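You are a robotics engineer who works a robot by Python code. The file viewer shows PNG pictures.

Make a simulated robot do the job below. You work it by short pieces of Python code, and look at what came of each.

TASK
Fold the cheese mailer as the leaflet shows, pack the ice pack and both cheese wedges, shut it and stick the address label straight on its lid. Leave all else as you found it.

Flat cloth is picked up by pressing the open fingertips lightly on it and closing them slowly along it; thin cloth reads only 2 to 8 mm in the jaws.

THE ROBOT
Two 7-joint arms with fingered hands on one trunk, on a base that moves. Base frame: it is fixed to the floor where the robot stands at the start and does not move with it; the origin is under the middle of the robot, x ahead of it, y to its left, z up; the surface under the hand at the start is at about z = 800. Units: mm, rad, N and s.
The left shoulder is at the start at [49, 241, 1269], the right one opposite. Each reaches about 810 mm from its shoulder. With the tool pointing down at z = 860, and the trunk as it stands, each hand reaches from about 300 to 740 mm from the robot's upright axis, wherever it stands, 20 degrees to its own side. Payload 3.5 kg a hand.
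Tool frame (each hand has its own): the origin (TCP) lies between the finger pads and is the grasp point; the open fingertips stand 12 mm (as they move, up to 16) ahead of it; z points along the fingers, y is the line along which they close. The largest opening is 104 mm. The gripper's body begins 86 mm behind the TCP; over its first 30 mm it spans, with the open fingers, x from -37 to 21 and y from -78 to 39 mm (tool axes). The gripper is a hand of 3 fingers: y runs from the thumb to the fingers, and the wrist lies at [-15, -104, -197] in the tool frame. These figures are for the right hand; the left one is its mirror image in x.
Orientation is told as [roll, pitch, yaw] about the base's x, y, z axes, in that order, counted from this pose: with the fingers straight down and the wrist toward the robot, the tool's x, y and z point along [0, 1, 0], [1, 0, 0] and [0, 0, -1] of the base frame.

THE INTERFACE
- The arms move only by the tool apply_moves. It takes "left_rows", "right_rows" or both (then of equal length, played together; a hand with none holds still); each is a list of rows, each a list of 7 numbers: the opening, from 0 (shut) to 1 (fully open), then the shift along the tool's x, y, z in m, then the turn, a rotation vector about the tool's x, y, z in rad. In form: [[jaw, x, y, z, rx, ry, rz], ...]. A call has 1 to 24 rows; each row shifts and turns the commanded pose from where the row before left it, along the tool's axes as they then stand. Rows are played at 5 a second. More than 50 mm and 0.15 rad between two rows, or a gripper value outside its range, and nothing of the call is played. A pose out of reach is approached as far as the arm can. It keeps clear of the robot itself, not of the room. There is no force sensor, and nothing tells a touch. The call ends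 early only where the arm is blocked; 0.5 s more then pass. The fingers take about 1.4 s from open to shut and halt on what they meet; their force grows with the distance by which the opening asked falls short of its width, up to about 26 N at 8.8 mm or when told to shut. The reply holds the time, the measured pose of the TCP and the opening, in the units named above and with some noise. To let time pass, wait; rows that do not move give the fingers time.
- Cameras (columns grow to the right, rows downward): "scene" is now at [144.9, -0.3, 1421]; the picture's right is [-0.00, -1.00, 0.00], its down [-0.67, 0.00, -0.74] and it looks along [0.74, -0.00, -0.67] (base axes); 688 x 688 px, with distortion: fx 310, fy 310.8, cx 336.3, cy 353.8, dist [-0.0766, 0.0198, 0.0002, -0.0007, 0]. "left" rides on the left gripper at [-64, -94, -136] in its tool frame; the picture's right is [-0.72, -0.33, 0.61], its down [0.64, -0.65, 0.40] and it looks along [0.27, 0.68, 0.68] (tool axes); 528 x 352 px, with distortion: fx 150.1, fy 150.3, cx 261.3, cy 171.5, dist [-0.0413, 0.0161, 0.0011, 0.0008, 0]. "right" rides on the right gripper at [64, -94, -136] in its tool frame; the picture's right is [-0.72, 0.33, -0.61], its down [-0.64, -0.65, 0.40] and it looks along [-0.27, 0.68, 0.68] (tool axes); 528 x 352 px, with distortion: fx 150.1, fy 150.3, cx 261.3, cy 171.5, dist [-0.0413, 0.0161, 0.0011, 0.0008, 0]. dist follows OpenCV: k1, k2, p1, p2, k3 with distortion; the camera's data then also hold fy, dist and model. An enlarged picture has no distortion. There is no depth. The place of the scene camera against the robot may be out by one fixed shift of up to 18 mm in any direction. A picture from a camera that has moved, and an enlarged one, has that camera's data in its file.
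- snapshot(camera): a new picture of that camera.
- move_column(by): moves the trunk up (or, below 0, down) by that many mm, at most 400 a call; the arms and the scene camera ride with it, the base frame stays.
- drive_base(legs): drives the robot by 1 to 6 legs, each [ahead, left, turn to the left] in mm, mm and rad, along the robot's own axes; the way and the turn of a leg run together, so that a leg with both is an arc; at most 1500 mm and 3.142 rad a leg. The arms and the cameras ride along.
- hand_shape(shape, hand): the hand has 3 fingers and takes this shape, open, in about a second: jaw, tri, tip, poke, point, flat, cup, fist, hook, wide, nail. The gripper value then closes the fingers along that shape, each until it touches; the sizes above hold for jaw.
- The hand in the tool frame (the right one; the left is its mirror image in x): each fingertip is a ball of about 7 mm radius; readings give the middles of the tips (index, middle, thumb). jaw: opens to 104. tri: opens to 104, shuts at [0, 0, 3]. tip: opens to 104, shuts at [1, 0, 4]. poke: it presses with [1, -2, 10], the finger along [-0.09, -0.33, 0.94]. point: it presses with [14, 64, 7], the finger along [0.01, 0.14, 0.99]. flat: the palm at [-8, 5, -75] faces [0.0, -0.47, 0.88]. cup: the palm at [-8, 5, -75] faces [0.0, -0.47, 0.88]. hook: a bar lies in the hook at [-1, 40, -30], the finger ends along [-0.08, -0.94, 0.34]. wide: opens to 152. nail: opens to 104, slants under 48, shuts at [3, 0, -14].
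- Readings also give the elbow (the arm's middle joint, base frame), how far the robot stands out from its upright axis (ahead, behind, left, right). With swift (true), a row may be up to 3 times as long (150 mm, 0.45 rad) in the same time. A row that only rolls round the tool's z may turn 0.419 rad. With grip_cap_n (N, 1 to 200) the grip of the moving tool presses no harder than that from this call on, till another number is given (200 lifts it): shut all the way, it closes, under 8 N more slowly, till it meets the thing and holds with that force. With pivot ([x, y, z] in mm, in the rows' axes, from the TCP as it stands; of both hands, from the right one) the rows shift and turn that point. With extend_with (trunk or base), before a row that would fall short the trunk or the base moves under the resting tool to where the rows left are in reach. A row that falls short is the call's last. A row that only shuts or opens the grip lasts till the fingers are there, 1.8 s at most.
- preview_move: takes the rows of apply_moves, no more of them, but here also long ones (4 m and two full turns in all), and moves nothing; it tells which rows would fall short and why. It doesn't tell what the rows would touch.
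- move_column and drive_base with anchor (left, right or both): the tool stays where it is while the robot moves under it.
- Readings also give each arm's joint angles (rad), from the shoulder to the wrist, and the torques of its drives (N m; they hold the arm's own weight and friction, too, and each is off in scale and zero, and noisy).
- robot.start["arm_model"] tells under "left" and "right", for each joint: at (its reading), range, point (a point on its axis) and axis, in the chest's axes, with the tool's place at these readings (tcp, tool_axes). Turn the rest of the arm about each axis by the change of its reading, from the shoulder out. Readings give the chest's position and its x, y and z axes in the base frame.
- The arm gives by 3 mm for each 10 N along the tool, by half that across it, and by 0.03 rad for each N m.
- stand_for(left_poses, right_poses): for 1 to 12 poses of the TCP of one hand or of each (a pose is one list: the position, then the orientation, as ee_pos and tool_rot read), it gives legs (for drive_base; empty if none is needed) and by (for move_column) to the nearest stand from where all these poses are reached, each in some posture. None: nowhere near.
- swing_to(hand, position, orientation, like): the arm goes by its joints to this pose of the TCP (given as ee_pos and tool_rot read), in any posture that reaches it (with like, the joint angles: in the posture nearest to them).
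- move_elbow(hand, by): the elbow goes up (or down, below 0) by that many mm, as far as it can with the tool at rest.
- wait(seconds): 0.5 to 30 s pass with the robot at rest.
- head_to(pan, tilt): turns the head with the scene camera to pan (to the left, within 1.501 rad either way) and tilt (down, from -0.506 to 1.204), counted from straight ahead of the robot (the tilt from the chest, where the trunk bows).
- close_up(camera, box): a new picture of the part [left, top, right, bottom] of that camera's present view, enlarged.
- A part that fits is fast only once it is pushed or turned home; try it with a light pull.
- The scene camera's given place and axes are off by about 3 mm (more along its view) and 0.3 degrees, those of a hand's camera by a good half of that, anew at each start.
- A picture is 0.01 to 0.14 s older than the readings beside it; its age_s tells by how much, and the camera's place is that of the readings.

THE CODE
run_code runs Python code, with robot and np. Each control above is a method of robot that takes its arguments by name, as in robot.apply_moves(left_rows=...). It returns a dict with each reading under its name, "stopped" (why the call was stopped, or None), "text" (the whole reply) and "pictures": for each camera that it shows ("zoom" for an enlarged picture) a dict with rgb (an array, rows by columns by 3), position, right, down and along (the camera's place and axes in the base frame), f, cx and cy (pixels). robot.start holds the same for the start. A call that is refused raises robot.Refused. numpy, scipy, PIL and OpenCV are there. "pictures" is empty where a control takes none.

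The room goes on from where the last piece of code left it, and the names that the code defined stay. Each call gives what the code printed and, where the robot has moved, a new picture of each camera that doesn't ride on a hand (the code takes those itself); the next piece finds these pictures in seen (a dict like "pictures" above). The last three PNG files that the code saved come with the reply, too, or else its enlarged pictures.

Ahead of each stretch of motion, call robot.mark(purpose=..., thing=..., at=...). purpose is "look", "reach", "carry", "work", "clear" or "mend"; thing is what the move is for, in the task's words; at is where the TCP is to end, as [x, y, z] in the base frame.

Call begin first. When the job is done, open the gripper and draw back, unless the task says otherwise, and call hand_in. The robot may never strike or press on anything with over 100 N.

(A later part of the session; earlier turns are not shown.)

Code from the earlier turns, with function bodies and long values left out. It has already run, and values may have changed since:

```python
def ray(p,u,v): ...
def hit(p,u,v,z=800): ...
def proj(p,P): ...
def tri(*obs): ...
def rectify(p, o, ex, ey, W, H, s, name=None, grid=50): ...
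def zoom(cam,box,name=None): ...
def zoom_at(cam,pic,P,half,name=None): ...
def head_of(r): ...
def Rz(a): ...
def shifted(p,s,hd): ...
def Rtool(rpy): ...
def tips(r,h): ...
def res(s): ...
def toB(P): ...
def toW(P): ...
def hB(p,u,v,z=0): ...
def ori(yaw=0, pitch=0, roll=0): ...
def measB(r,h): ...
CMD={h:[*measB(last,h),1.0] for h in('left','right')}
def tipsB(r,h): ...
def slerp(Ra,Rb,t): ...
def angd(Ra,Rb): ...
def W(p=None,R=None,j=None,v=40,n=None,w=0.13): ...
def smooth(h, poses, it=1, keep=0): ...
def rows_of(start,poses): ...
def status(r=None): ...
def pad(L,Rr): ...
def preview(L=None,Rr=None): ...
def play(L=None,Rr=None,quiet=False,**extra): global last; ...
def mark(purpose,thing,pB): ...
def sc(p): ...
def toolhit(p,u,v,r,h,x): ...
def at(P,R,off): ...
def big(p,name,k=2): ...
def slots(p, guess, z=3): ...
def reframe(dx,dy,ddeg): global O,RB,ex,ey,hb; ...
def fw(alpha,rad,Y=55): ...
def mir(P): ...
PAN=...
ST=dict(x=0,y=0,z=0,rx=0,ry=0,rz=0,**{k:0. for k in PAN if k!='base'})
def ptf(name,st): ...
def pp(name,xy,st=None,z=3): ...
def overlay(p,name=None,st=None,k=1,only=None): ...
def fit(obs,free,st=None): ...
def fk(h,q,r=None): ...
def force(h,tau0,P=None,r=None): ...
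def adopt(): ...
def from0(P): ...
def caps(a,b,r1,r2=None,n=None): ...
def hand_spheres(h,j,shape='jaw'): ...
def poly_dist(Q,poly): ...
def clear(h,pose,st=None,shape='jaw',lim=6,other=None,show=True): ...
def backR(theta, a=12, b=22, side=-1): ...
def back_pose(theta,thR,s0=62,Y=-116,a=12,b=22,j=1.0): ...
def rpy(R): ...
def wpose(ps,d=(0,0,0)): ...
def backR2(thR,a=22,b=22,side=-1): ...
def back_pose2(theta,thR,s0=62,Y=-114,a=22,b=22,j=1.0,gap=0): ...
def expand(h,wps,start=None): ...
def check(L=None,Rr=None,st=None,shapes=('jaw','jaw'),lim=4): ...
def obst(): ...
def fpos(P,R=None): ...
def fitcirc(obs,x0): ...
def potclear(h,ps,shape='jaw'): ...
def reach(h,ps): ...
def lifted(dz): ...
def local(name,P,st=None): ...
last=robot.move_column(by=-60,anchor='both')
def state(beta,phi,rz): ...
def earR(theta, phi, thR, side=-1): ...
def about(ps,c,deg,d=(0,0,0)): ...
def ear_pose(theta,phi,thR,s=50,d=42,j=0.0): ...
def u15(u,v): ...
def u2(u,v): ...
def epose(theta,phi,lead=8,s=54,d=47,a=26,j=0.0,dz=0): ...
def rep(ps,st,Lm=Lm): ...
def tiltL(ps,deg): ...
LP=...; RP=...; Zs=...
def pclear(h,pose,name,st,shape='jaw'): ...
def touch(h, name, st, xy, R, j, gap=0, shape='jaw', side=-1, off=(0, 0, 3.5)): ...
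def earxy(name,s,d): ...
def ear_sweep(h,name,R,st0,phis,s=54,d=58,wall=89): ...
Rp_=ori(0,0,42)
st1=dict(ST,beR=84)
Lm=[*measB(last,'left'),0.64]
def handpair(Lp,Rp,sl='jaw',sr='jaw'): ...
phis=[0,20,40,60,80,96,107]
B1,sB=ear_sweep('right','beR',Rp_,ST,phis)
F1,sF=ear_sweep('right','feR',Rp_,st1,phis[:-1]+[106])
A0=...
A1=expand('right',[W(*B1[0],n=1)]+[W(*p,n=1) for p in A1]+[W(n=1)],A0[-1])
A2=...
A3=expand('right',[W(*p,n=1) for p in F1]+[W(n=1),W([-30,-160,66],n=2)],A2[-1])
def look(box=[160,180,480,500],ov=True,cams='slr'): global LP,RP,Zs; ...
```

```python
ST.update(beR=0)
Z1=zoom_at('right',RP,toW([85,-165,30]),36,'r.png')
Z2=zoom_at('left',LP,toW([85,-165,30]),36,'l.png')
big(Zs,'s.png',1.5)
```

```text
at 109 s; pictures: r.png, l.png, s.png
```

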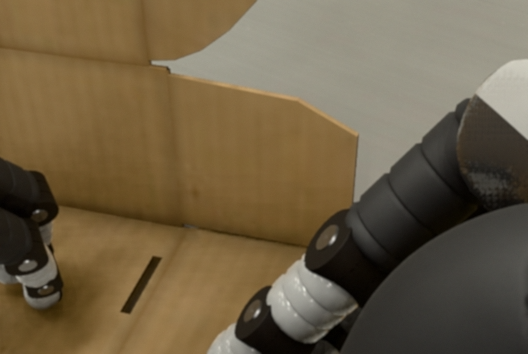

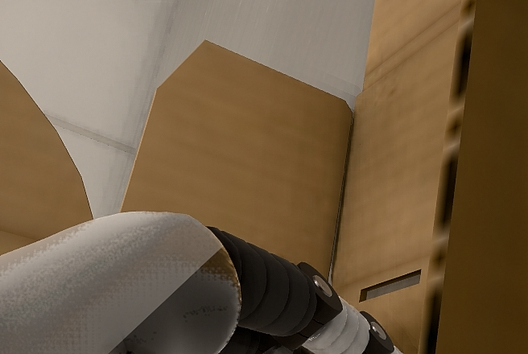

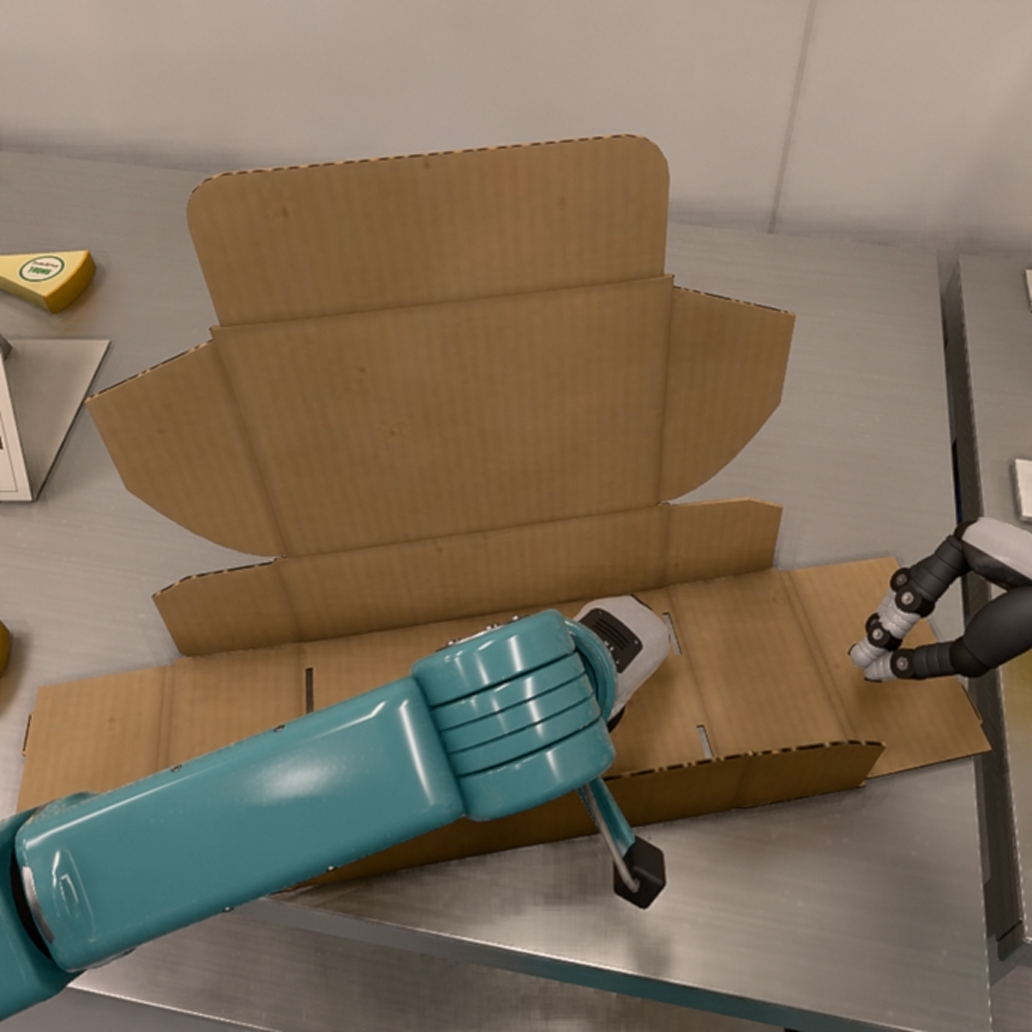

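```python
obs=[(Zs,u15(211,328),'lid',(331,117)),(Zs,u15(672,275),'lid',(331,-117)),(Zs,u15(86,402),'wingL',(300,190)),(Zs,u15(795,315),'wingR',(300,-190)),
(Zs,u15(152,596),'beL',(150,205,1.5)),(Zs,u15(781,508),'beR',(150,-205,1.5)),(Zs,u15(893,556),'inR',(79,-296)),(Zs,u15(991,749),'inR',(-79,-296)),(Zs,u15(39,688),'inL',(79,296)),(Zs,u15(310,690),'base',(45,122)),
(Zs,u15(884,744),'feR',(-148,-205,1.5)),
(Z1,(141,285),'base',(45,-122,2)),(Z1,(358,134),'beR',(150,-205,1.5)),(Z1,(297,97),'beR',(161,-180,1.5)),(Z1,(168,67),'back',(167,-125.5,1.5)),
(Z2,(206,40),'beR',(150,-205)),(Z2,(157,89),'beR',(161,-180)),(Z2,(391,285),'base',(45,-122,2)),(LP,u2(191,120),'wingR',(300,-190)),(RP,u2(632,544),'inR',(-79,-296))]
fit(obs,['x','y','rz','back','lid','beR','front','beL'])
overlay(Zs,'s.png',k=1.5); overlay(Z1,'r.png',k=2); overlay(Z2,'l.png',k=2)
```

```text
{'x': -18.3, 'y': -3.8, 'rz': 3.0, 'back': 84.5, 'lid': 0.7, 'beR': 1.8, 'front': 86.8, 'beL': 0.2} res [1.19 0.85 1.8  1.66 0.25 1.96 0.7  0.64 0.55 0.19 1.11 0.55 1.83 1.38 0.88 1.93 0.53 1.61 0.77 1.09]
at 109 s; pictures: s.png, r.png, l.png
```

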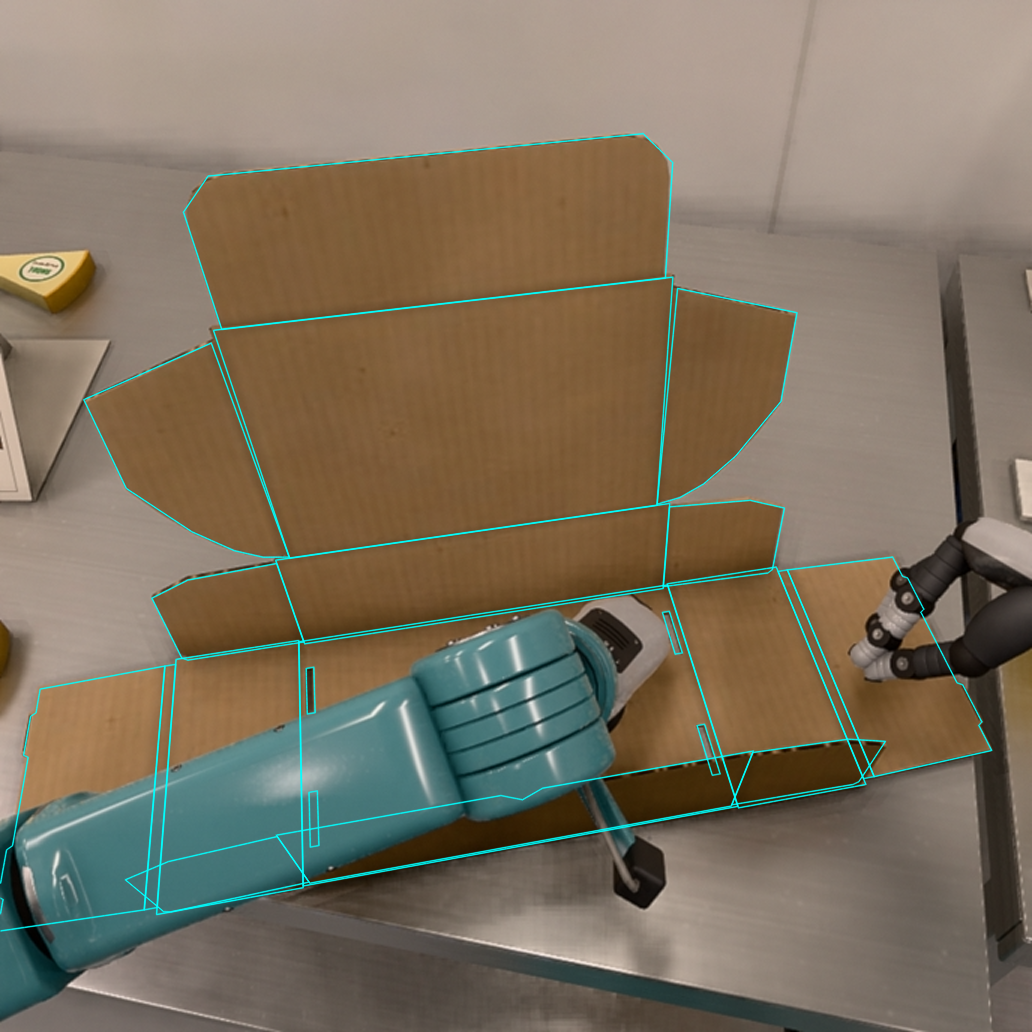

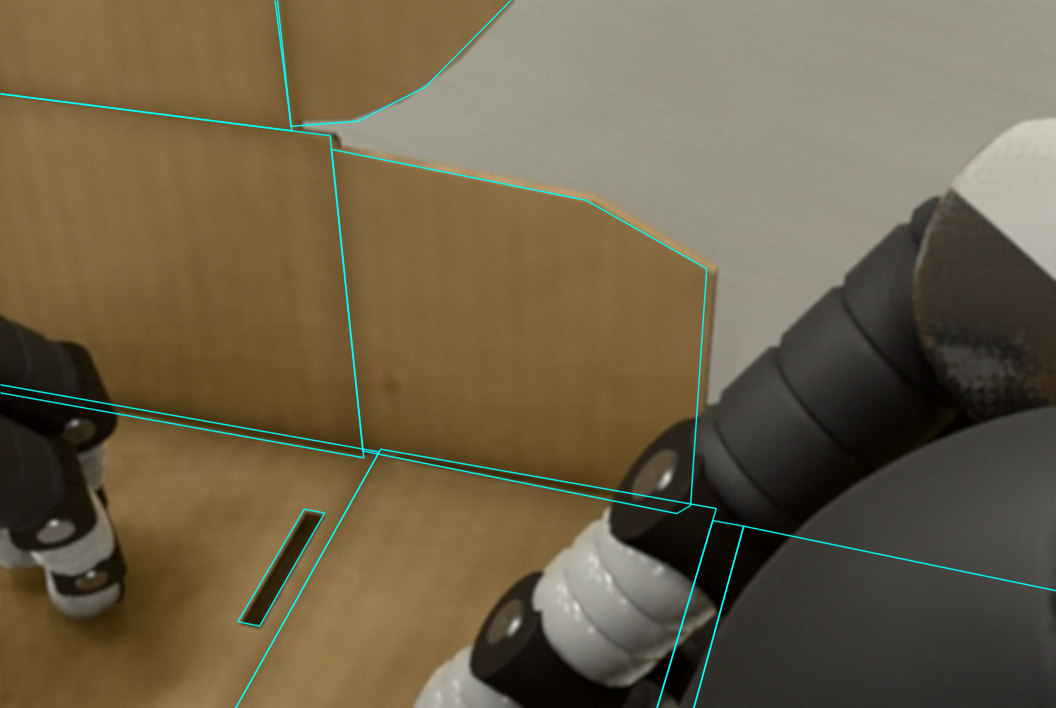

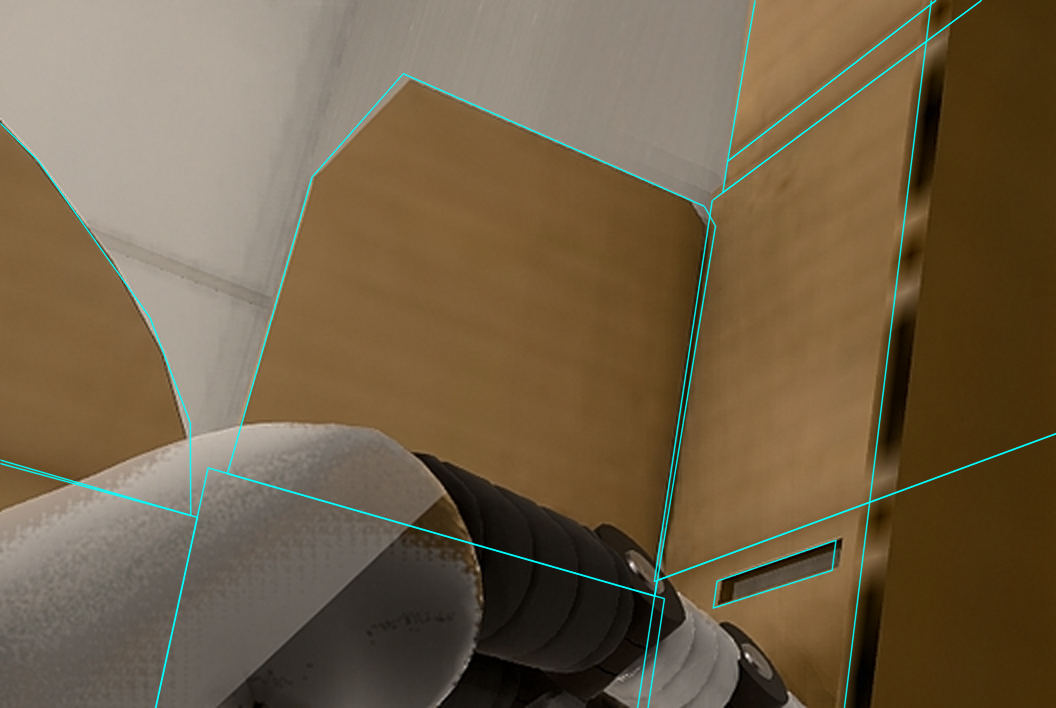

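```python
adopt(); obst(); print(CMD)
Lnew=[np.array([-18,-12,7.]),ori(-46,-1.5),0.66]
Lm=[Lnew[0]+[1.5,-3,7],Lnew[1],0.64]
Rb=ori(-3,-6,40); Rf=ori(-3,18,38)
phis=[2,14,26,42,60,80,96,107]
def Rlin(R0_,R1_): return lambda ph: slerp(R0_,R1_,min(1,max(0,ph/80)))
Re=ori(-3,4,40)
B1,sB=ear_sweep('right','beR',Rlin(Rb,Re),ST,phis,s=22,d=64,wall=86)
st1=dict(ST,beR=84); F1,sF=ear_sweep('right','feR',Rlin(Rf,Re),st1,phis,s=22,d=64,wall=87)
for ps,st in zip(B1+F1,sB+sF): print(ps[0].round(1),reach('right',ps),potclear('right',ps),clear('right',ps,st,'jaw',6,Lm,False),{k:v for k,v in clear('left',Lm,st,'jaw',8,None,False).items() if 'e' in k.split('-')[1][1:2]})
```

```text
leaftop [396. 294. 267.]; leafbot [262. 316.   0.]; wedge1 [ 90. 321.  30.]; potY [ -28. -393.   30.]; potW [-142. -354.   30.]; tcorner [-235. -222.    0.]; tedge [ -3. 368.   0.]; tright [ 446. -499.    0.]; press [ 339. -539.  268.]; 
{'left': [array([-12.86, -41.96,   7.8 ]), array([[ 0.69,  0.69,  0.21],
       [ 0.66, -0.72,  0.21],
       [ 0.29, -0.01, -0.96]]), 0.66], 'right': [array([ -54.76, -207.6 ,   92.  ]), array([[ 0.04,  1.  ,  0.04],
       [ 0.74, -0.05,  0.67],
       [ 0.67,  0.  , -0.74]]), 0.0]}
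[ 105.  -192.4   24.8] 532 66.0 {'thumb-beR': 0.0, 'ttip-beR': 4.2, 'hands': 149.3} {}
[  87.6 -194.    26.1] 513 62.6 {'thumb-beR': 0.0, 'ttip-beR': 1.0, 'hands': 143.9} {}
[  72.4 -192.    27.1] 495 61.9 {'thumb-beR': 1.3, 'ttip-beR': 0.0, 'hands': 137.1} {}
[  54.3 -184.8   28.4] 472 64.8 {'thumb-beR': 2.1, 'ttip-beR': 0.0, 'hands': 124.5} {}
[  37.3 -170.6   29.6] 449 66.0 {'thumb-beR': 2.8, 'ttip-beR': 0.0, 'itip-beR': 4.2, 'hands': 106.2} {}
[  25.2 -149.7   30.4] 430 65.9 {'index-beR': 4.0, 'thumb-beR': 4.1, 'ttip-beR': 0.8, 'itip-beR': 0.0, 'hands': 83.0} {}
[  21.3 -134.1   30.7] 424 71.6 {'index-beR': 3.6, 'ttip-beR': 5.0, 'itip-beR': 0.0, 'hands': 66.9} {}
[  20.9 -122.8   30.7] 423 77.0 {'index-beR': 3.1, 'itip-beR': 0.0, 'hands': 56.0} {}
[-107.3 -192.2   25. ] 332 37.4 {'index-feR': 0.0, 'hands': 158.6} {}
[ -90.3 -194.3   25.9] 342 34.3 {'index-feR': 0.0, 'itip-feR': 2.5, 'hands': 150.4} {}
[ -74.2 -192.5   26.8] 353 34.4 {'index-feR': 0.3, 'itip-feR': 0.0, 'hands': 140.6} {}
[ -56.5 -186.3   27.7] 366 36.6 {'index-feR': 1.4, 'itip-feR': 0.0, 'hands': 127.3} {}
[ -39.2 -173.2   28.6] 379 45.8 {'index-feR': 2.4, 'itip-feR': 0.0, 'hands': 108.8} {}
[ -25.9 -152.3   29.3] 391 60.3 {'index-feR': 3.3, 'itip-feR': 0.0, 'hands': 85.0} {}
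[ -21.7 -132.5   29.5] 391 68.1 {'index-feR': 4.0, 'thumb-feR': 5.3, 'ttip-feR': 1.9, 'itip-feR': 0.0, 'hands': 64.8} {}
[ -22.2 -119.6   29.5] 389 74.4 {'index-feR': 5.4, 'thumb-feR': 3.3, 'ttip-feR': 0.0, 'itip-feR': 1.2, 'index-beR': 3.1, 'hands': 52.6} {}
at 109 s; pictures: none, as the robot has not moved
```

```python
p0=CMD['left'][0]
L=expand('left',[W(p0+[0,0,13],None,n=2),W([-16,-26,24],slerp(CMD['left'][1],Lnew[1],0.6),n=2),W(Lnew[0]+[0,0,13],Lnew[1],n=2),W(Lnew[0],n=2)])
A0=expand('right',[W([-10,-218,88],n=1),W([35,-230,78],n=1),W([80,-238,62],slerp(CMD['right'][1],Rb,0.6),n=1),W([116,-230,44],Rb,n=1),W([121,-204,28],n=1),W(B1[0][0]+[7,0,0],n=2)])
check(L,A0,ST,lim=4)
A1=expand('right',[W(*B1[0],n=1),W(*B1[1],n=2),W(*B1[2],n=1),W(*B1[3],n=1)],A0[-1])
t=preview(L,A0+A1)
if 'every row is in reach' in t:
    mark('reach','back-right ear of the mailer',A0[-1][0]); play(L,A0,grip_cap_n=20)
    mark('work','back-right ear of the mailer',A1[-1][0]); play(None,A1)
    ST.update(beR=42,back=87); look()
```

```text
8 rows {'l:mtip-base': (-7.0, 7), 'l:itip-base': (-7.0, 7), 'l:mtip-table': (-5.1, 7), 'l:ttip-base': (-4.7, 7), 'l:itip-table': (-4.6, 7), 'l:index-base': (-2.1, 7), 'l:middle-base': (-2.1, 7), 'l:ttip-table': (-1.7, 7), 'l:thumb-base': (0.8, 7), 'l:index-table': (0.9, 7), 'l:middle-table': (0.9, 7), 'l:thumb-table': (3.8, 7), 'l:hands': (107.8, 0)}
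13 rows: every row is in reach
left fingertips at the last pose, as now bent (base frame): [[830.0, -865.0, 801.0], [825.0, -848.0, 800.0], [739.0, -853.0, 804.0]]
right fingertips at the last pose, as now bent (base frame): [[950.0, -926.0, 829.0], [961.0, -934.0, 818.0], [950.0, -936.0, 824.0]]
left tcp [-16.22 -14.24  14.2 ] err [ 1.78 -2.24  7.2 ] rot err deg [-0.79 -0.76 -0.17] gap 67.5 q [ 0.69  0.41 -1.01  1.85  0.42 -1.21  0.48]
right tcp [ 112.56 -191.45   23.6 ] err [ 0.6   0.98 -1.24] rot err deg [ 0.01 -0.12  0.06] gap 0.0 q [ 0.95  0.41 -0.85  0.96  1.49 -0.8   0.09]
left tcp [-16.09 -13.95  14.1 ] err [ 1.91 -1.95  7.1 ] rot err deg [-0.84 -0.96 -0.06] gap 69.2 q [ 0.69  0.41 -1.01  1.86  0.41 -1.21  0.48]
right tcp [  55.58 -184.45   27.9 ] err [ 1.29  0.37 -0.48] rot err deg [ 0.22 -0.01 -0.22] gap 0.0 q [ 0.76  0.65 -0.9   1.45  1.25 -0.62  0.48]
at 112 s; pictures: scene, s.png, l.png, r.png
```

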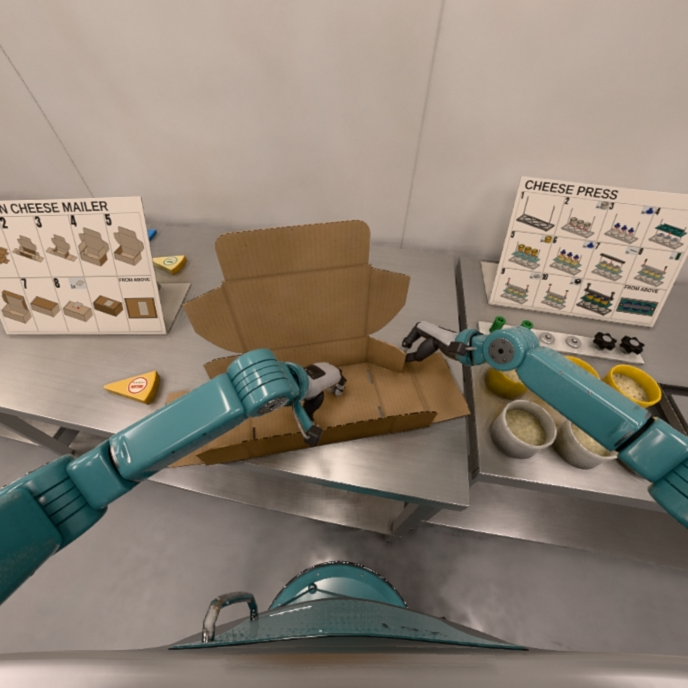

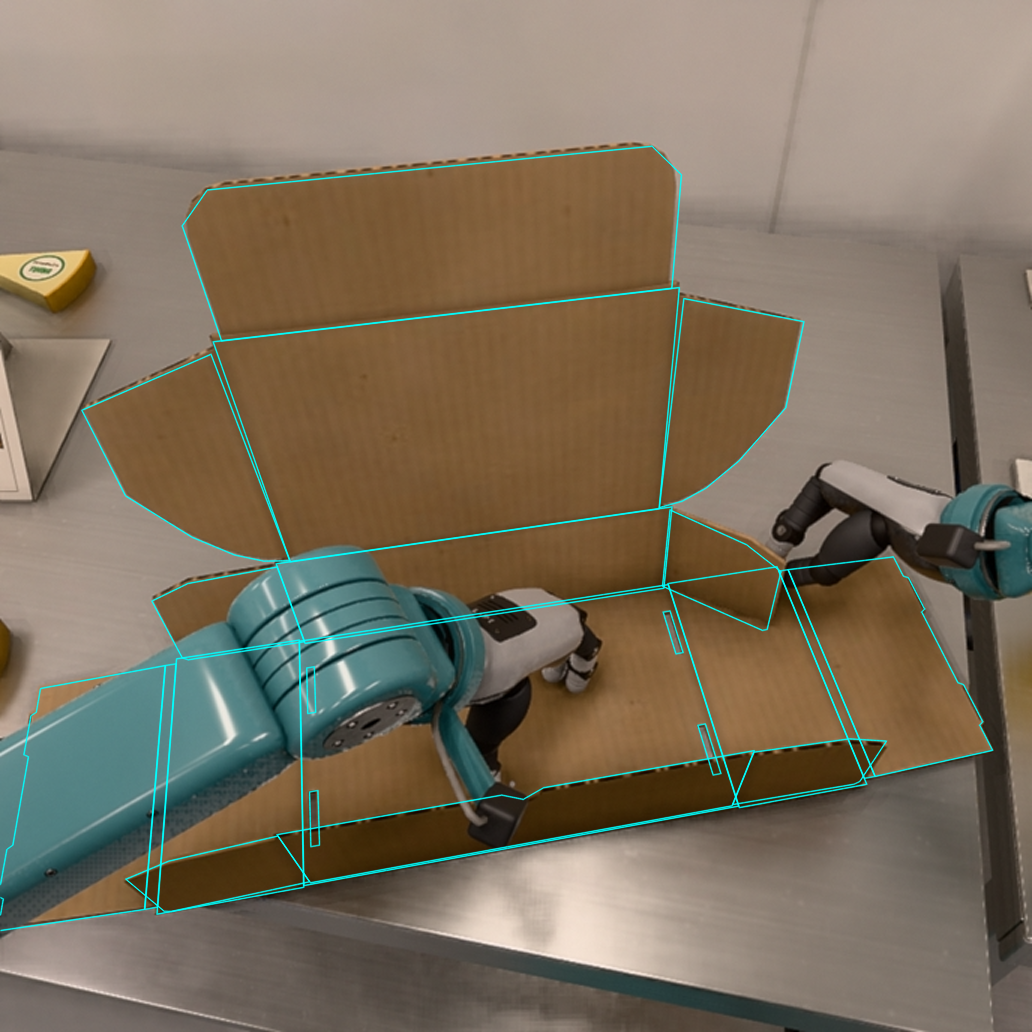

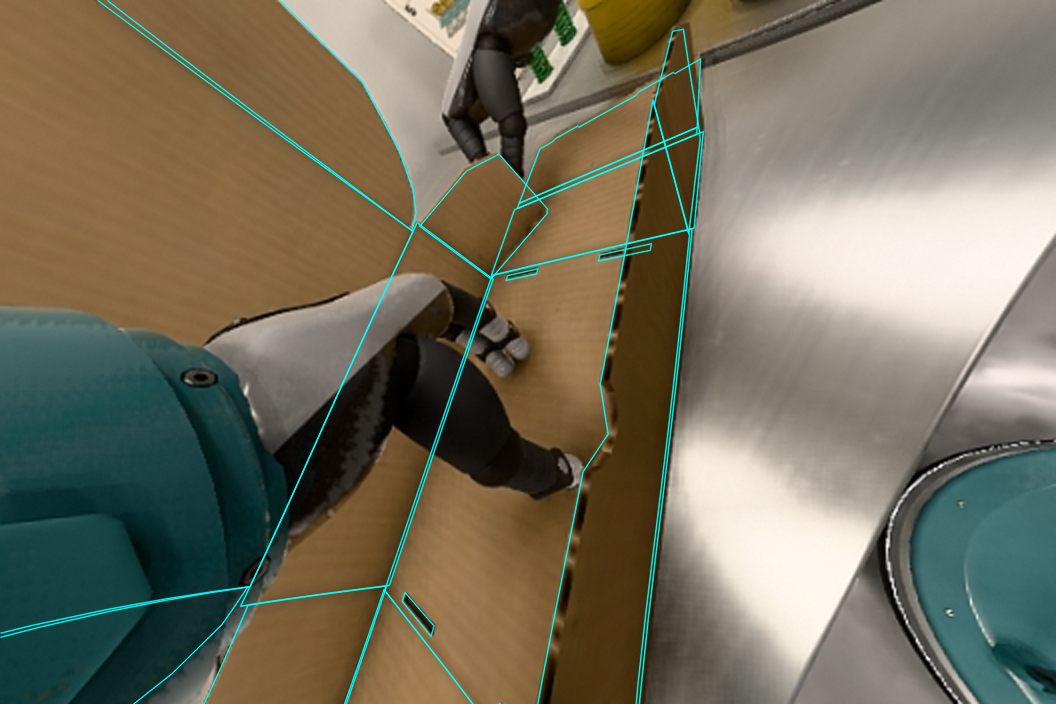

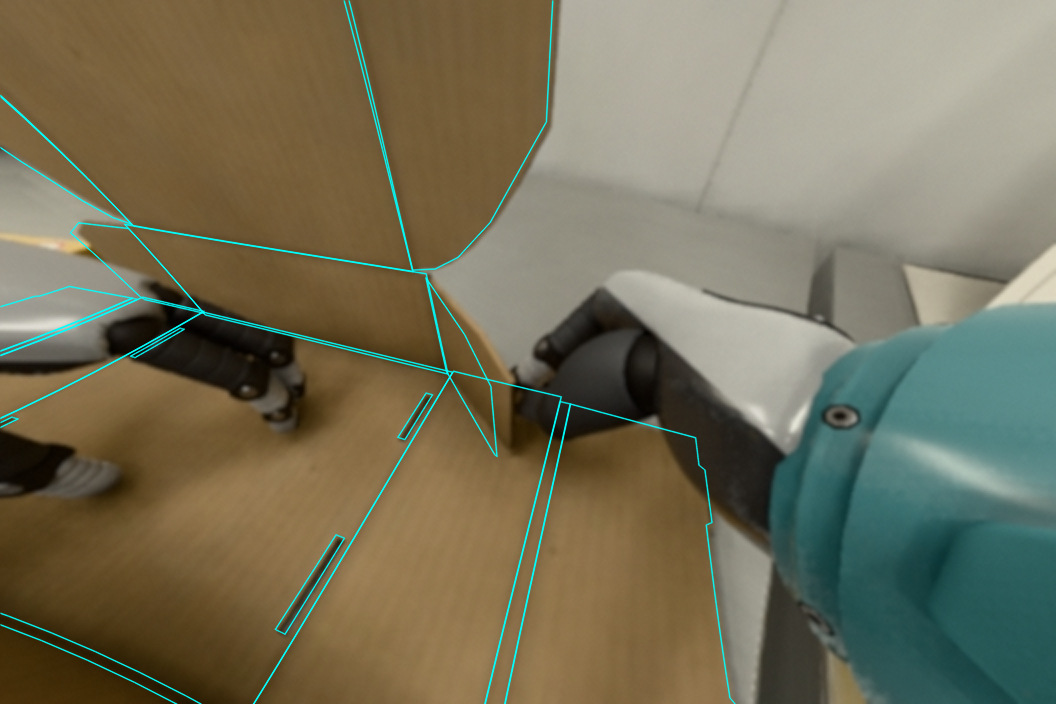

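```python
B1,sB=ear_sweep('right','beR',Rlin(Rb,Re),ST,[60,80,97,110],s=22,d=64,wall=86)
A1=expand('right',[W(*p,n=1) for p in B1]+[W(n=1)])
A2=expand('right',[W([15,-150,32],n=1),W([-5,-185,34],n=1),W([-35,-218,36],slerp(Re,Rf,0.4),n=1),W([-72,-232,36],slerp(Re,Rf,0.8),n=1)],A1[-1])
A2b=expand('right',[W([-108,-228,32],Rf,n=1),W([-120,-205,27],n=1),W(F1[0][0]+[-7,0,0],n=1)],A2[-1])
check(None,A2+A2b,dict(ST,beR=84),lim=5); print([potclear('right',p) for p in A2+A2b])
t=preview(None,A1+A2+A2b)
if 'every row is in reach' in t:
    mark('work','back-right ear of the mailer',A1[-1][0]); play(None,A1+A2)
    ST.update(beR=84,back=86); look(); print(fk('right',last['right_joint angles'])[2].round())
```

```text
7 rows {'l:mtip-base': (-7.0, 0), 'l:itip-base': (-7.0, 0), 'l:mtip-table': (-5.1, 0), 'l:ttip-base': (-4.7, 0), 'l:itip-table': (-4.6, 0), 'l:index-base': (-2.1, 0), 'l:middle-base': (-2.1, 0), 'l:ttip-table': (-1.7, 0), 'l:thumb-base': (0.8, 0), 'l:index-table': (0.9, 0), 'l:middle-table': (0.9, 0), 'r:index-feR': (2.8, 6), 'r:itip-beR': (3.2, 0), 'l:thumb-table': (3.8, 0), 'l:hands': (83.2, 0)}
[65.7, 53.8, 34.3, 24.9, 17.8, 27.9, 37.8]
12 rows: every row is in reach
right fingertips at the last pose, as now bent (base frame): [[830.0, -1048.0, 825.0], [845.0, -1055.0, 815.0], [840.0, -1053.0, 823.0]]
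left tcp [-15.21 -14.91  14.4 ] err [ 2.79 -2.91  7.4 ] rot err deg [-0.96 -1.08 -0.17] gap 70.5 q [ 0.68  0.41 -1.02  1.86  0.41 -1.21  0.48]
right tcp [ -69.65 -230.83   32.8 ] err [ 2.35  1.17 -3.2 ] rot err deg [ 0.1  -0.41 -0.23] gap 0.0 q [ 0.07  0.93 -0.52  2.    0.54 -0.35  1.01]
[[-437. -143.  408.]
 [-450. -209.  408.]
 [-467. -280.  354.]
 [-480. -441.  215.]
 [-396. -420.  180.]
 [-229. -335.  151.]
 [-184. -317.  125.]]
at 115 s; pictures: scene, s.png, l.png, r.png
```

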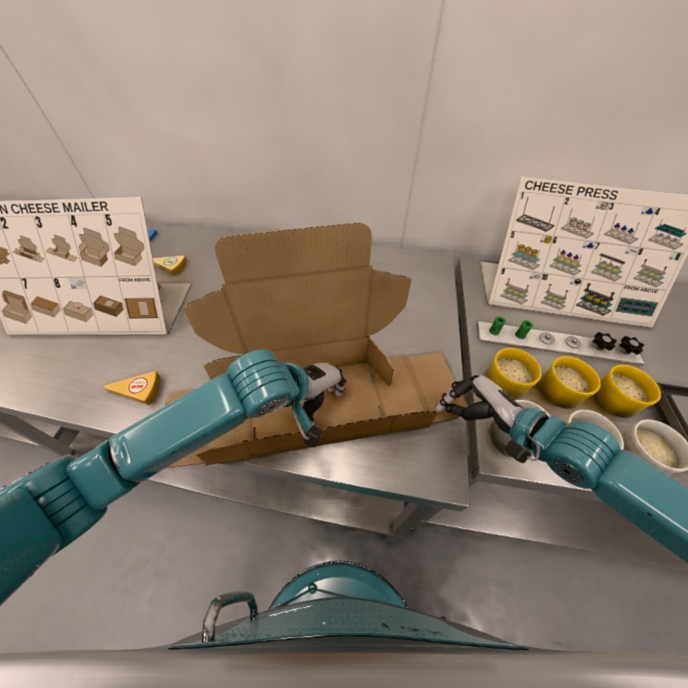

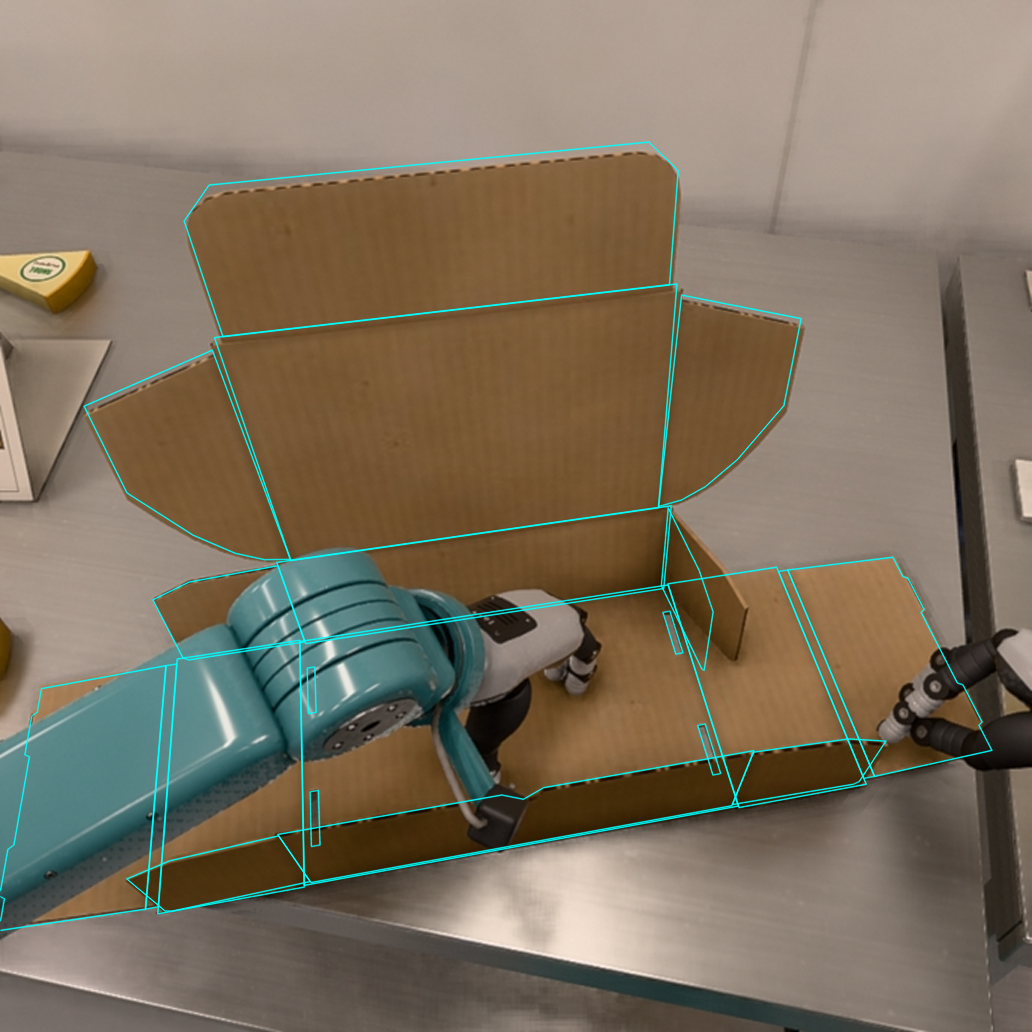

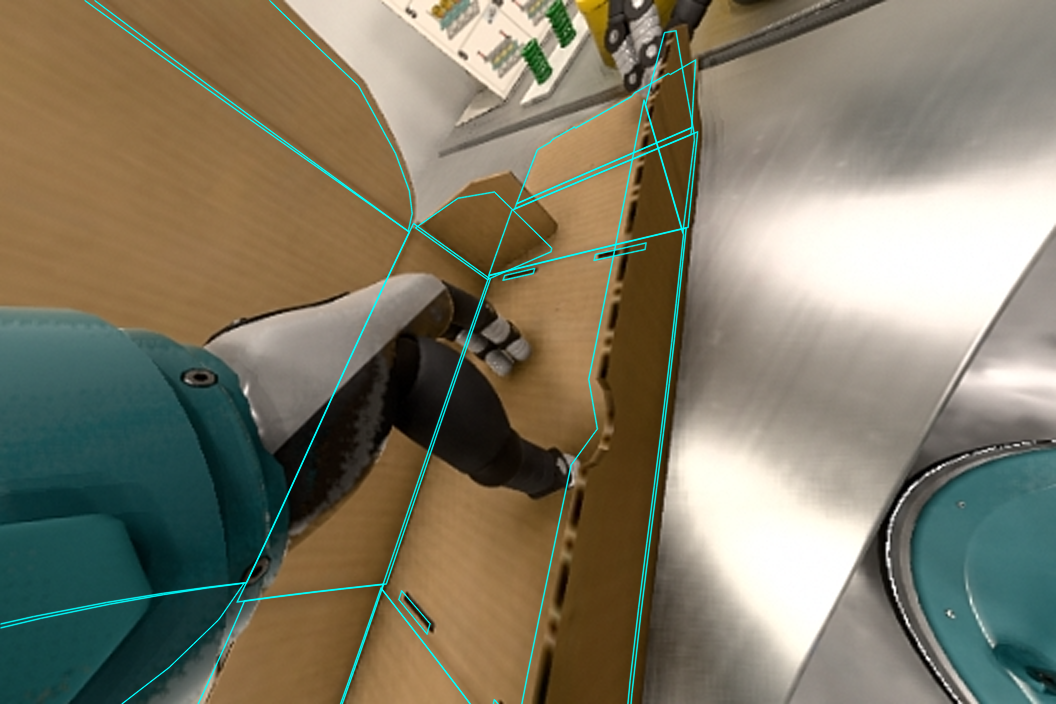

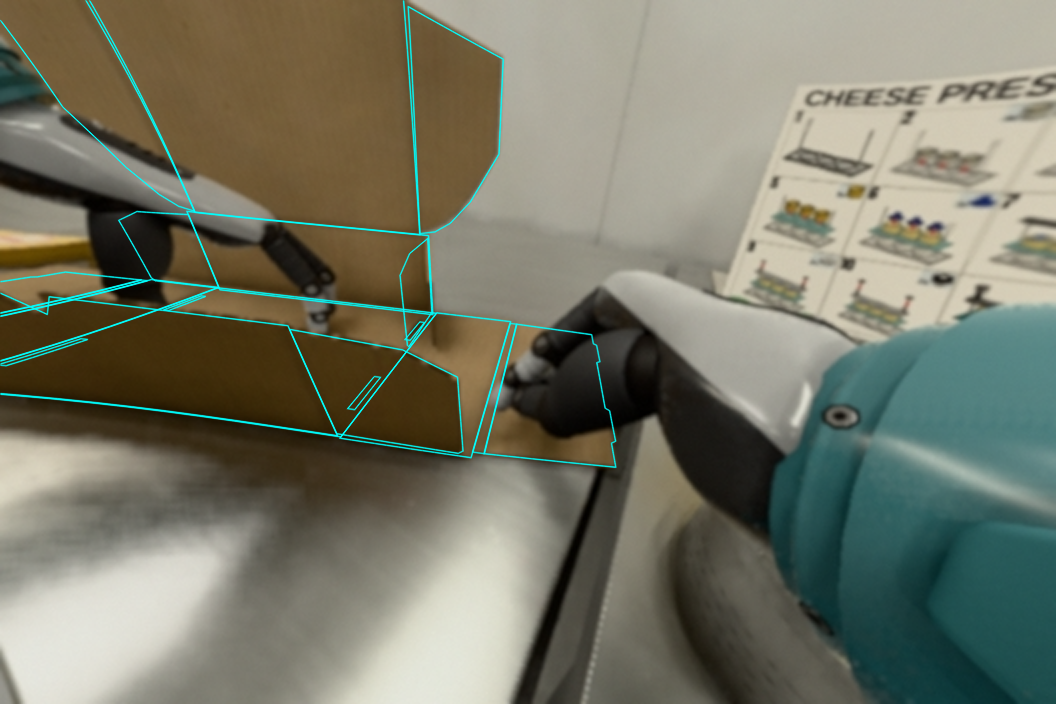

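```python
ST.update(beR=67,back=87,front=86)
from scipy.optimize import brentq
def thumb_off(j): return (0,-(7.5+51.5*j),2.5)
def both_ears(h,ph,pitch,roll,j,s=24,d=63):
    sd='R' if h=='right' else 'L'; st=dict(ST); st['fe'+sd]=ph; st['be'+sd]=ph
    def mk(yaw): return touch(h,'fe'+sd,st,earxy('fe'+sd,s,d),ori(yaw,pitch,roll),j,off=thumb_off(j))
    def sg(yaw):
        p,R,jj=mk(yaw); T=np.array([[6,7.5+51.5*j,3.5],[-11,7.5+51.5*j,4]]); T[:,0]*=(1 if h=='right' else -1)
        return (-local('be'+sd,T@R.T+p,st)[:,2]-7).min()
    yaw=brentq(sg,-25,25); return mk(yaw),st,yaw
F=[];sF=[]
for ph,j,pt in [(0,0.7,18),(12,0.68,17),(25,0.62,14),(42,0.52,9),(58,0.44,4)]:
    st=dict(ST,feR=ph); F.append(touch('right','feR',st,earxy('feR',22,63),ori(-4,pt,38),j,off=thumb_off(j))); sF.append(st)
for ph,j in [(76,0.38),(95,0.36),(113,0.38),(128,0.42)]:
    ps,st,yaw=both_ears('right',ph,0,38,j); F.append(ps); sF.append(st); print(ph,round(yaw,1))
Lm=[*measB(last,'left'),0.66]
for ps,st in zip(F,sF): print(ps[0].round(1),reach('right',ps),potclear('right',ps),clear('right',ps,st,'jaw',6,Lm,False),{k:v for k,v in clear('left',Lm,st,'jaw',12,None,False).items() if 'e' in k.split('-')[1][1:2]})
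A0=expand('right',[W([-72,-240,42],F[0][1],0.4,n=2),W([-64,-228,38],None,0.7,n=2),W(F[0][0]+[-7,0,0],n=2)])
check(None,A0,ST,lim=5); print([potclear('right',p) for p in A0])
```

```text
76 -5.5
95 -6.1
113 -7.0
128 -1.1
[ -55.5 -201.1   35.3] 356 36.3 {'thumb-feR': 1.6, 'ttip-feR': 0.0, 'hands': 142.0} {}
[ -42.9 -200.8   35.4] 365 35.6 {'thumb-feR': 2.2, 'ttip-feR': 0.0, 'hands': 140.0} {}
[ -30.9 -196.3   34.2] 375 38.5 {'thumb-feR': 2.5, 'ttip-feR': 0.0, 'hands': 133.3} {}
[ -18.  -185.4   32.1] 390 48.0 {'thumb-feR': 2.8, 'ttip-feR': 0.0, 'hands': 119.9} {}
[  -8.3 -171.3   30.5] 403 61.8 {'thumb-feR': 3.0, 'ttip-feR': 0.0, 'itip-beR': 5.4, 'hands': 104.4} {}
[  -1.  -153.4   31.5] 410 74.7 {'thumb-feR': 3.3, 'ttip-feR': 0.0, 'index-beR': 3.6, 'itip-beR': 0.0, 'hands': 86.7} {}
[   2.4 -133.1   31.8] 409 83.3 {'thumb-feR': 3.4, 'ttip-feR': 0.0, 'index-beR': 3.4, 'itip-beR': 0.0, 'hands': 67.5} {}
[   1.3 -113.8   31.7] 404 93.4 {'thumb-feR': 3.1, 'ttip-feR': 0.0, 'index-beR': 3.0, 'itip-beR': -0.0, 'hands': 49.5} {}
[ -2.6 -95.8  31.3] 412 97.8 {'thumb-feR': 2.8, 'ttip-feR': 0.0, 'index-beR': 2.1, 'itip-beR': 0.0, 'hands': 29.3} {}
6 rows {'l:mtip-base': (-7.0, 0), 'l:itip-base': (-7.0, 0), 'l:mtip-table': (-5.1, 0), 'l:ttip-base': (-4.7, 0), 'l:itip-table': (-4.6, 0), 'l:index-base': (-2.1, 0), 'l:middle-base': (-2.1, 0), 'l:ttip-table': (-1.7, 0), 'l:thumb-base': (0.8, 0), 'l:index-table': (0.9, 0), 'l:middle-table': (0.9, 0), 'l:thumb-table': (3.8, 0), 'l:hands': (145.3, 5)}
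[27.0, 28.8, 27.3, 26.2, 29.8, 36.3]
at 115 s; pictures: none, as the robot has not moved
```

```python
A1=expand('right',[W(*F[0],n=1),W(*F[1],n=2),W(*F[2],n=1),W(*F[3],n=1)],A0[-1])
F[-1][1]=slerp(F[-1][1],F[-2][1],0.0)
A2=expand('right',[W(*p,n=1) for p in F[4:]]+[W(n=1),W([0,-125,34],n=1),W([0,-160,44],n=1),W([0,-175,75],n=1)],A1[-1])
t=preview(None,A0+A1+A2)
if 'every row is in reach' in t:
    mark('work','front-right and back-right ears of the mailer',F[-1][0]); play(None,A0+A1)
    e=measB(last,'right')[0]-CMD['right'][0]
    if np.linalg.norm(e)<4.2:
        play(None,A2); ST.update(beR=85,feR=85)
    else: ST.update(feR=40)
    look()
```

```text
20 rows: every row is in reach
right fingertips at the last pose, as now bent (base frame): [[899.0, -960.0, 876.0], [915.0, -964.0, 865.0], [912.0, -960.0, 873.0]]
left tcp [-14.78 -15.04  14.4 ] err [ 3.22 -3.04  7.4 ] rot err deg [-0.88 -1.17 -0.17] gap 70.0 q [ 0.69  0.41 -1.02  1.86  0.41 -1.2   0.48]
right tcp [ -16.33 -185.67   30.6 ] err [ 1.64 -0.3  -1.5 ] rot err deg [ 0.25 -0.13 -0.07] gap 50.6 q [ 0.37  0.77 -0.7   1.87  0.66 -0.54  0.92]
left tcp [-14.63 -15.31  15.  ] err [ 3.37 -3.31  8.  ] rot err deg [-0.88 -1.17 -0.17] gap 69.9 q [ 0.69  0.41 -1.02  1.86  0.41 -1.2   0.48]
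right tcp [   0.93 -175.25   75.  ] err [ 0.93 -0.25 -0.  ] rot err deg [-0.01  0.    0.12] gap 44.3 q [ 0.67  0.8  -0.84  1.81  1.06 -0.73  0.74]
at 120 s; pictures: scene, s.png, l.png, r.png
```

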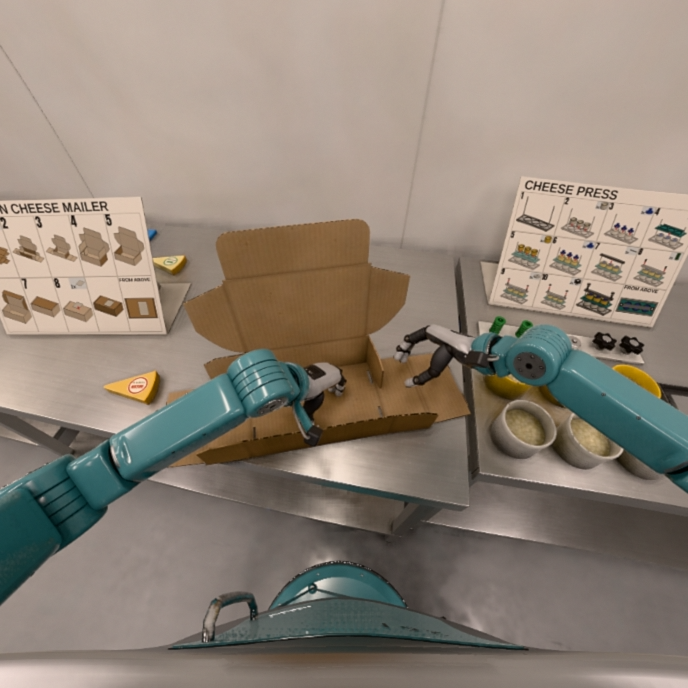

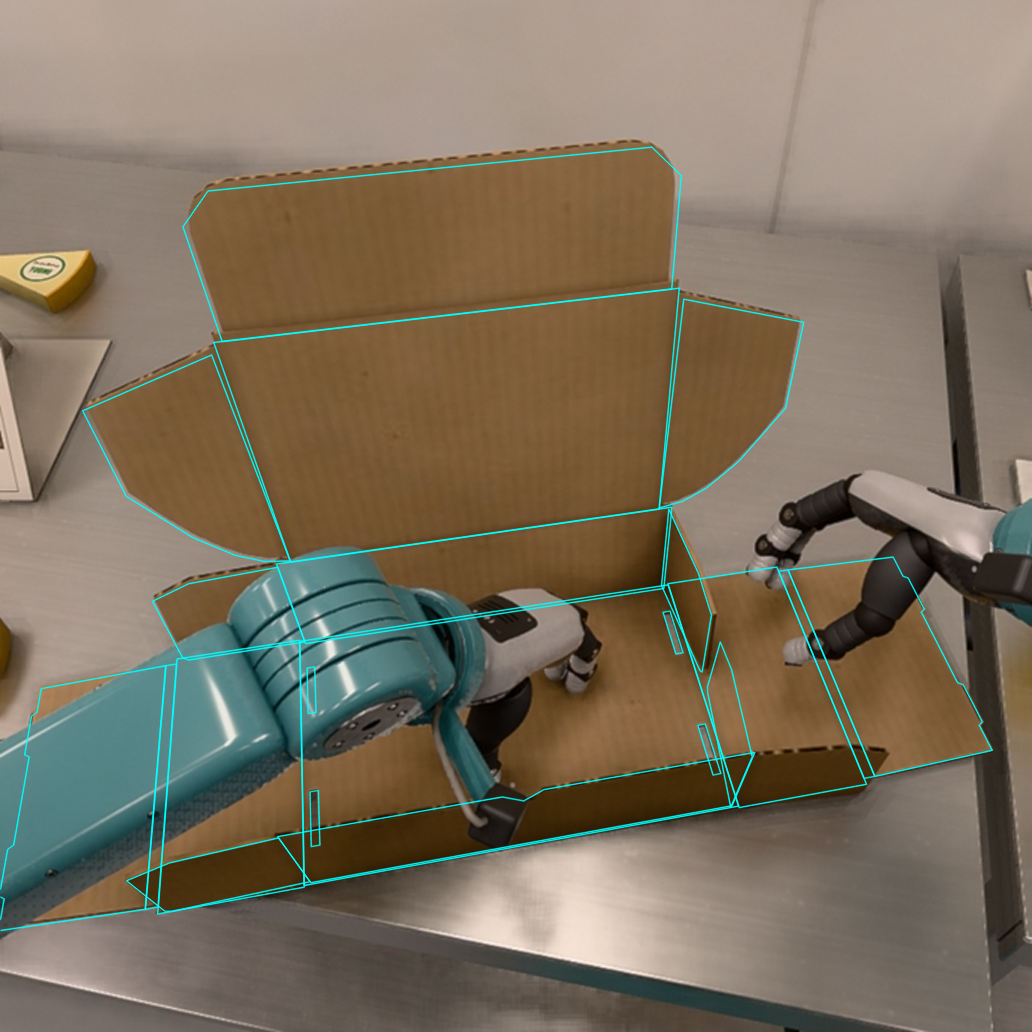

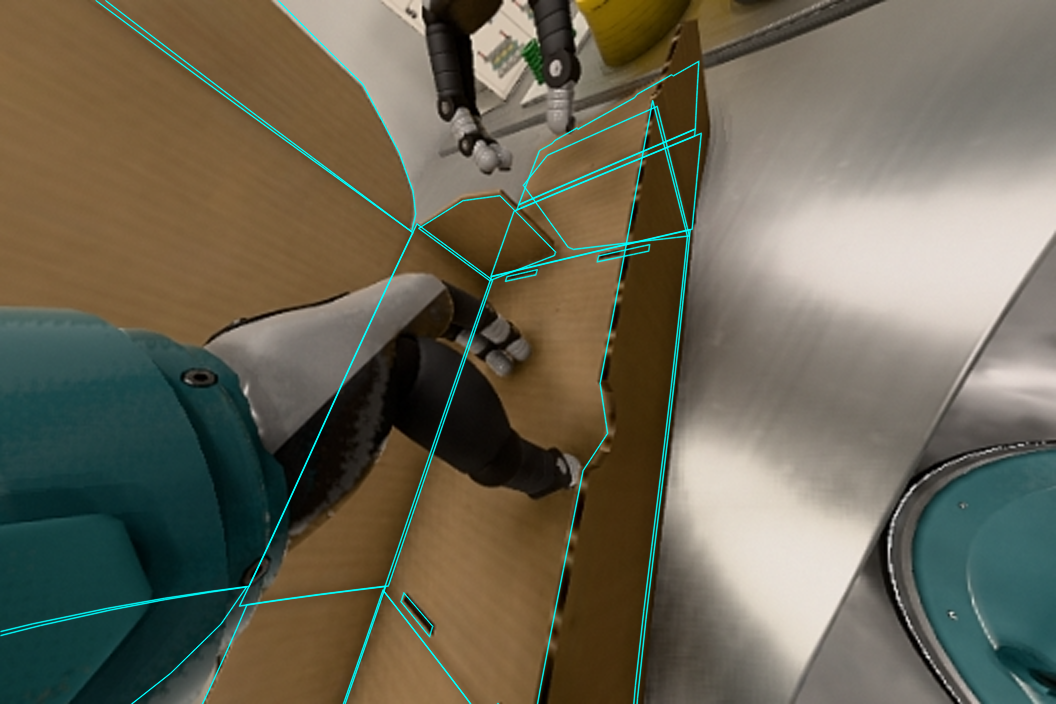

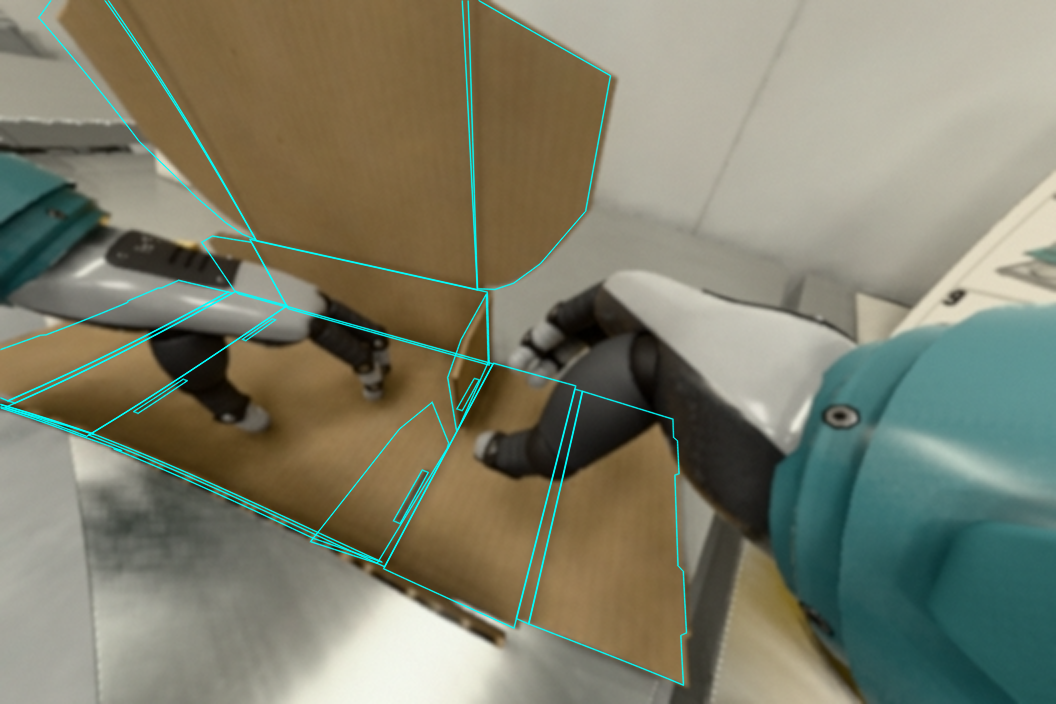

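```python
ST.update(beR=83,feR=-4,back=86,front=86)
A0=expand('right',[W([-20,-205,66],slerp(CMD['right'][1],F[0][1],0.4),0.7,n=2),W([-48,-238,52],F[0][1],0.7,n=2),W([-70,-240,44],n=1),W([-72,-222,38],n=1),W(F[0][0]+[-13,0,0],n=1)])
check(None,A0,ST,lim=8); print([potclear('right',p) for p in A0])
A1=expand('right',[W(*F[0],n=1),W(*F[1],n=1),W(*F[2],n=1),W(*F[3],n=1)],A0[-1])
t=preview(None,A0+A1)
if 'every row is in reach' in t:
    mark('mend','front-right ear of the mailer',F[3][0]); play(None,A0+A1)
    ST.update(feR=40); look(cams='sl')
```

```text
7 rows {'l:mtip-base': (-7.0, 0), 'l:itip-base': (-7.0, 0), 'l:mtip-table': (-5.1, 0), 'l:ttip-base': (-4.7, 0), 'l:itip-table': (-4.6, 0), 'l:index-base': (-2.1, 0), 'l:middle-base': (-2.1, 0), 'l:ttip-table': (-1.7, 0), 'l:thumb-base': (0.8, 0), 'l:index-table': (0.9, 0), 'l:middle-table': (0.9, 0), 'l:thumb-table': (3.8, 0), 'l:hands': (126.9, 0)}
[86.9, 72.6, 54.5, 39.1, 31.0, 28.0, 36.5]
11 rows: every row is in reach
right fingertips at the last pose, as now bent (base frame): [[921.0, -960.0, 835.0], [929.0, -970.0, 825.0], [875.0, -996.0, 825.0]]
left tcp [-14.13 -15.37  15.  ] err [ 3.87 -3.37  8.  ] rot err deg [-0.92 -1.21 -0.23] gap 70.1 q [ 0.69  0.41 -1.02  1.85  0.41 -1.2   0.48]
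right tcp [ -16.24 -186.3    30.5 ] err [ 1.73 -0.94 -1.6 ] rot err deg [ 0.07 -0.21  0.2 ] gap 51.2 q [ 0.38  0.78 -0.72  1.87  0.66 -0.54  0.93]
at 122 s; pictures: scene, s.png, l.png
```

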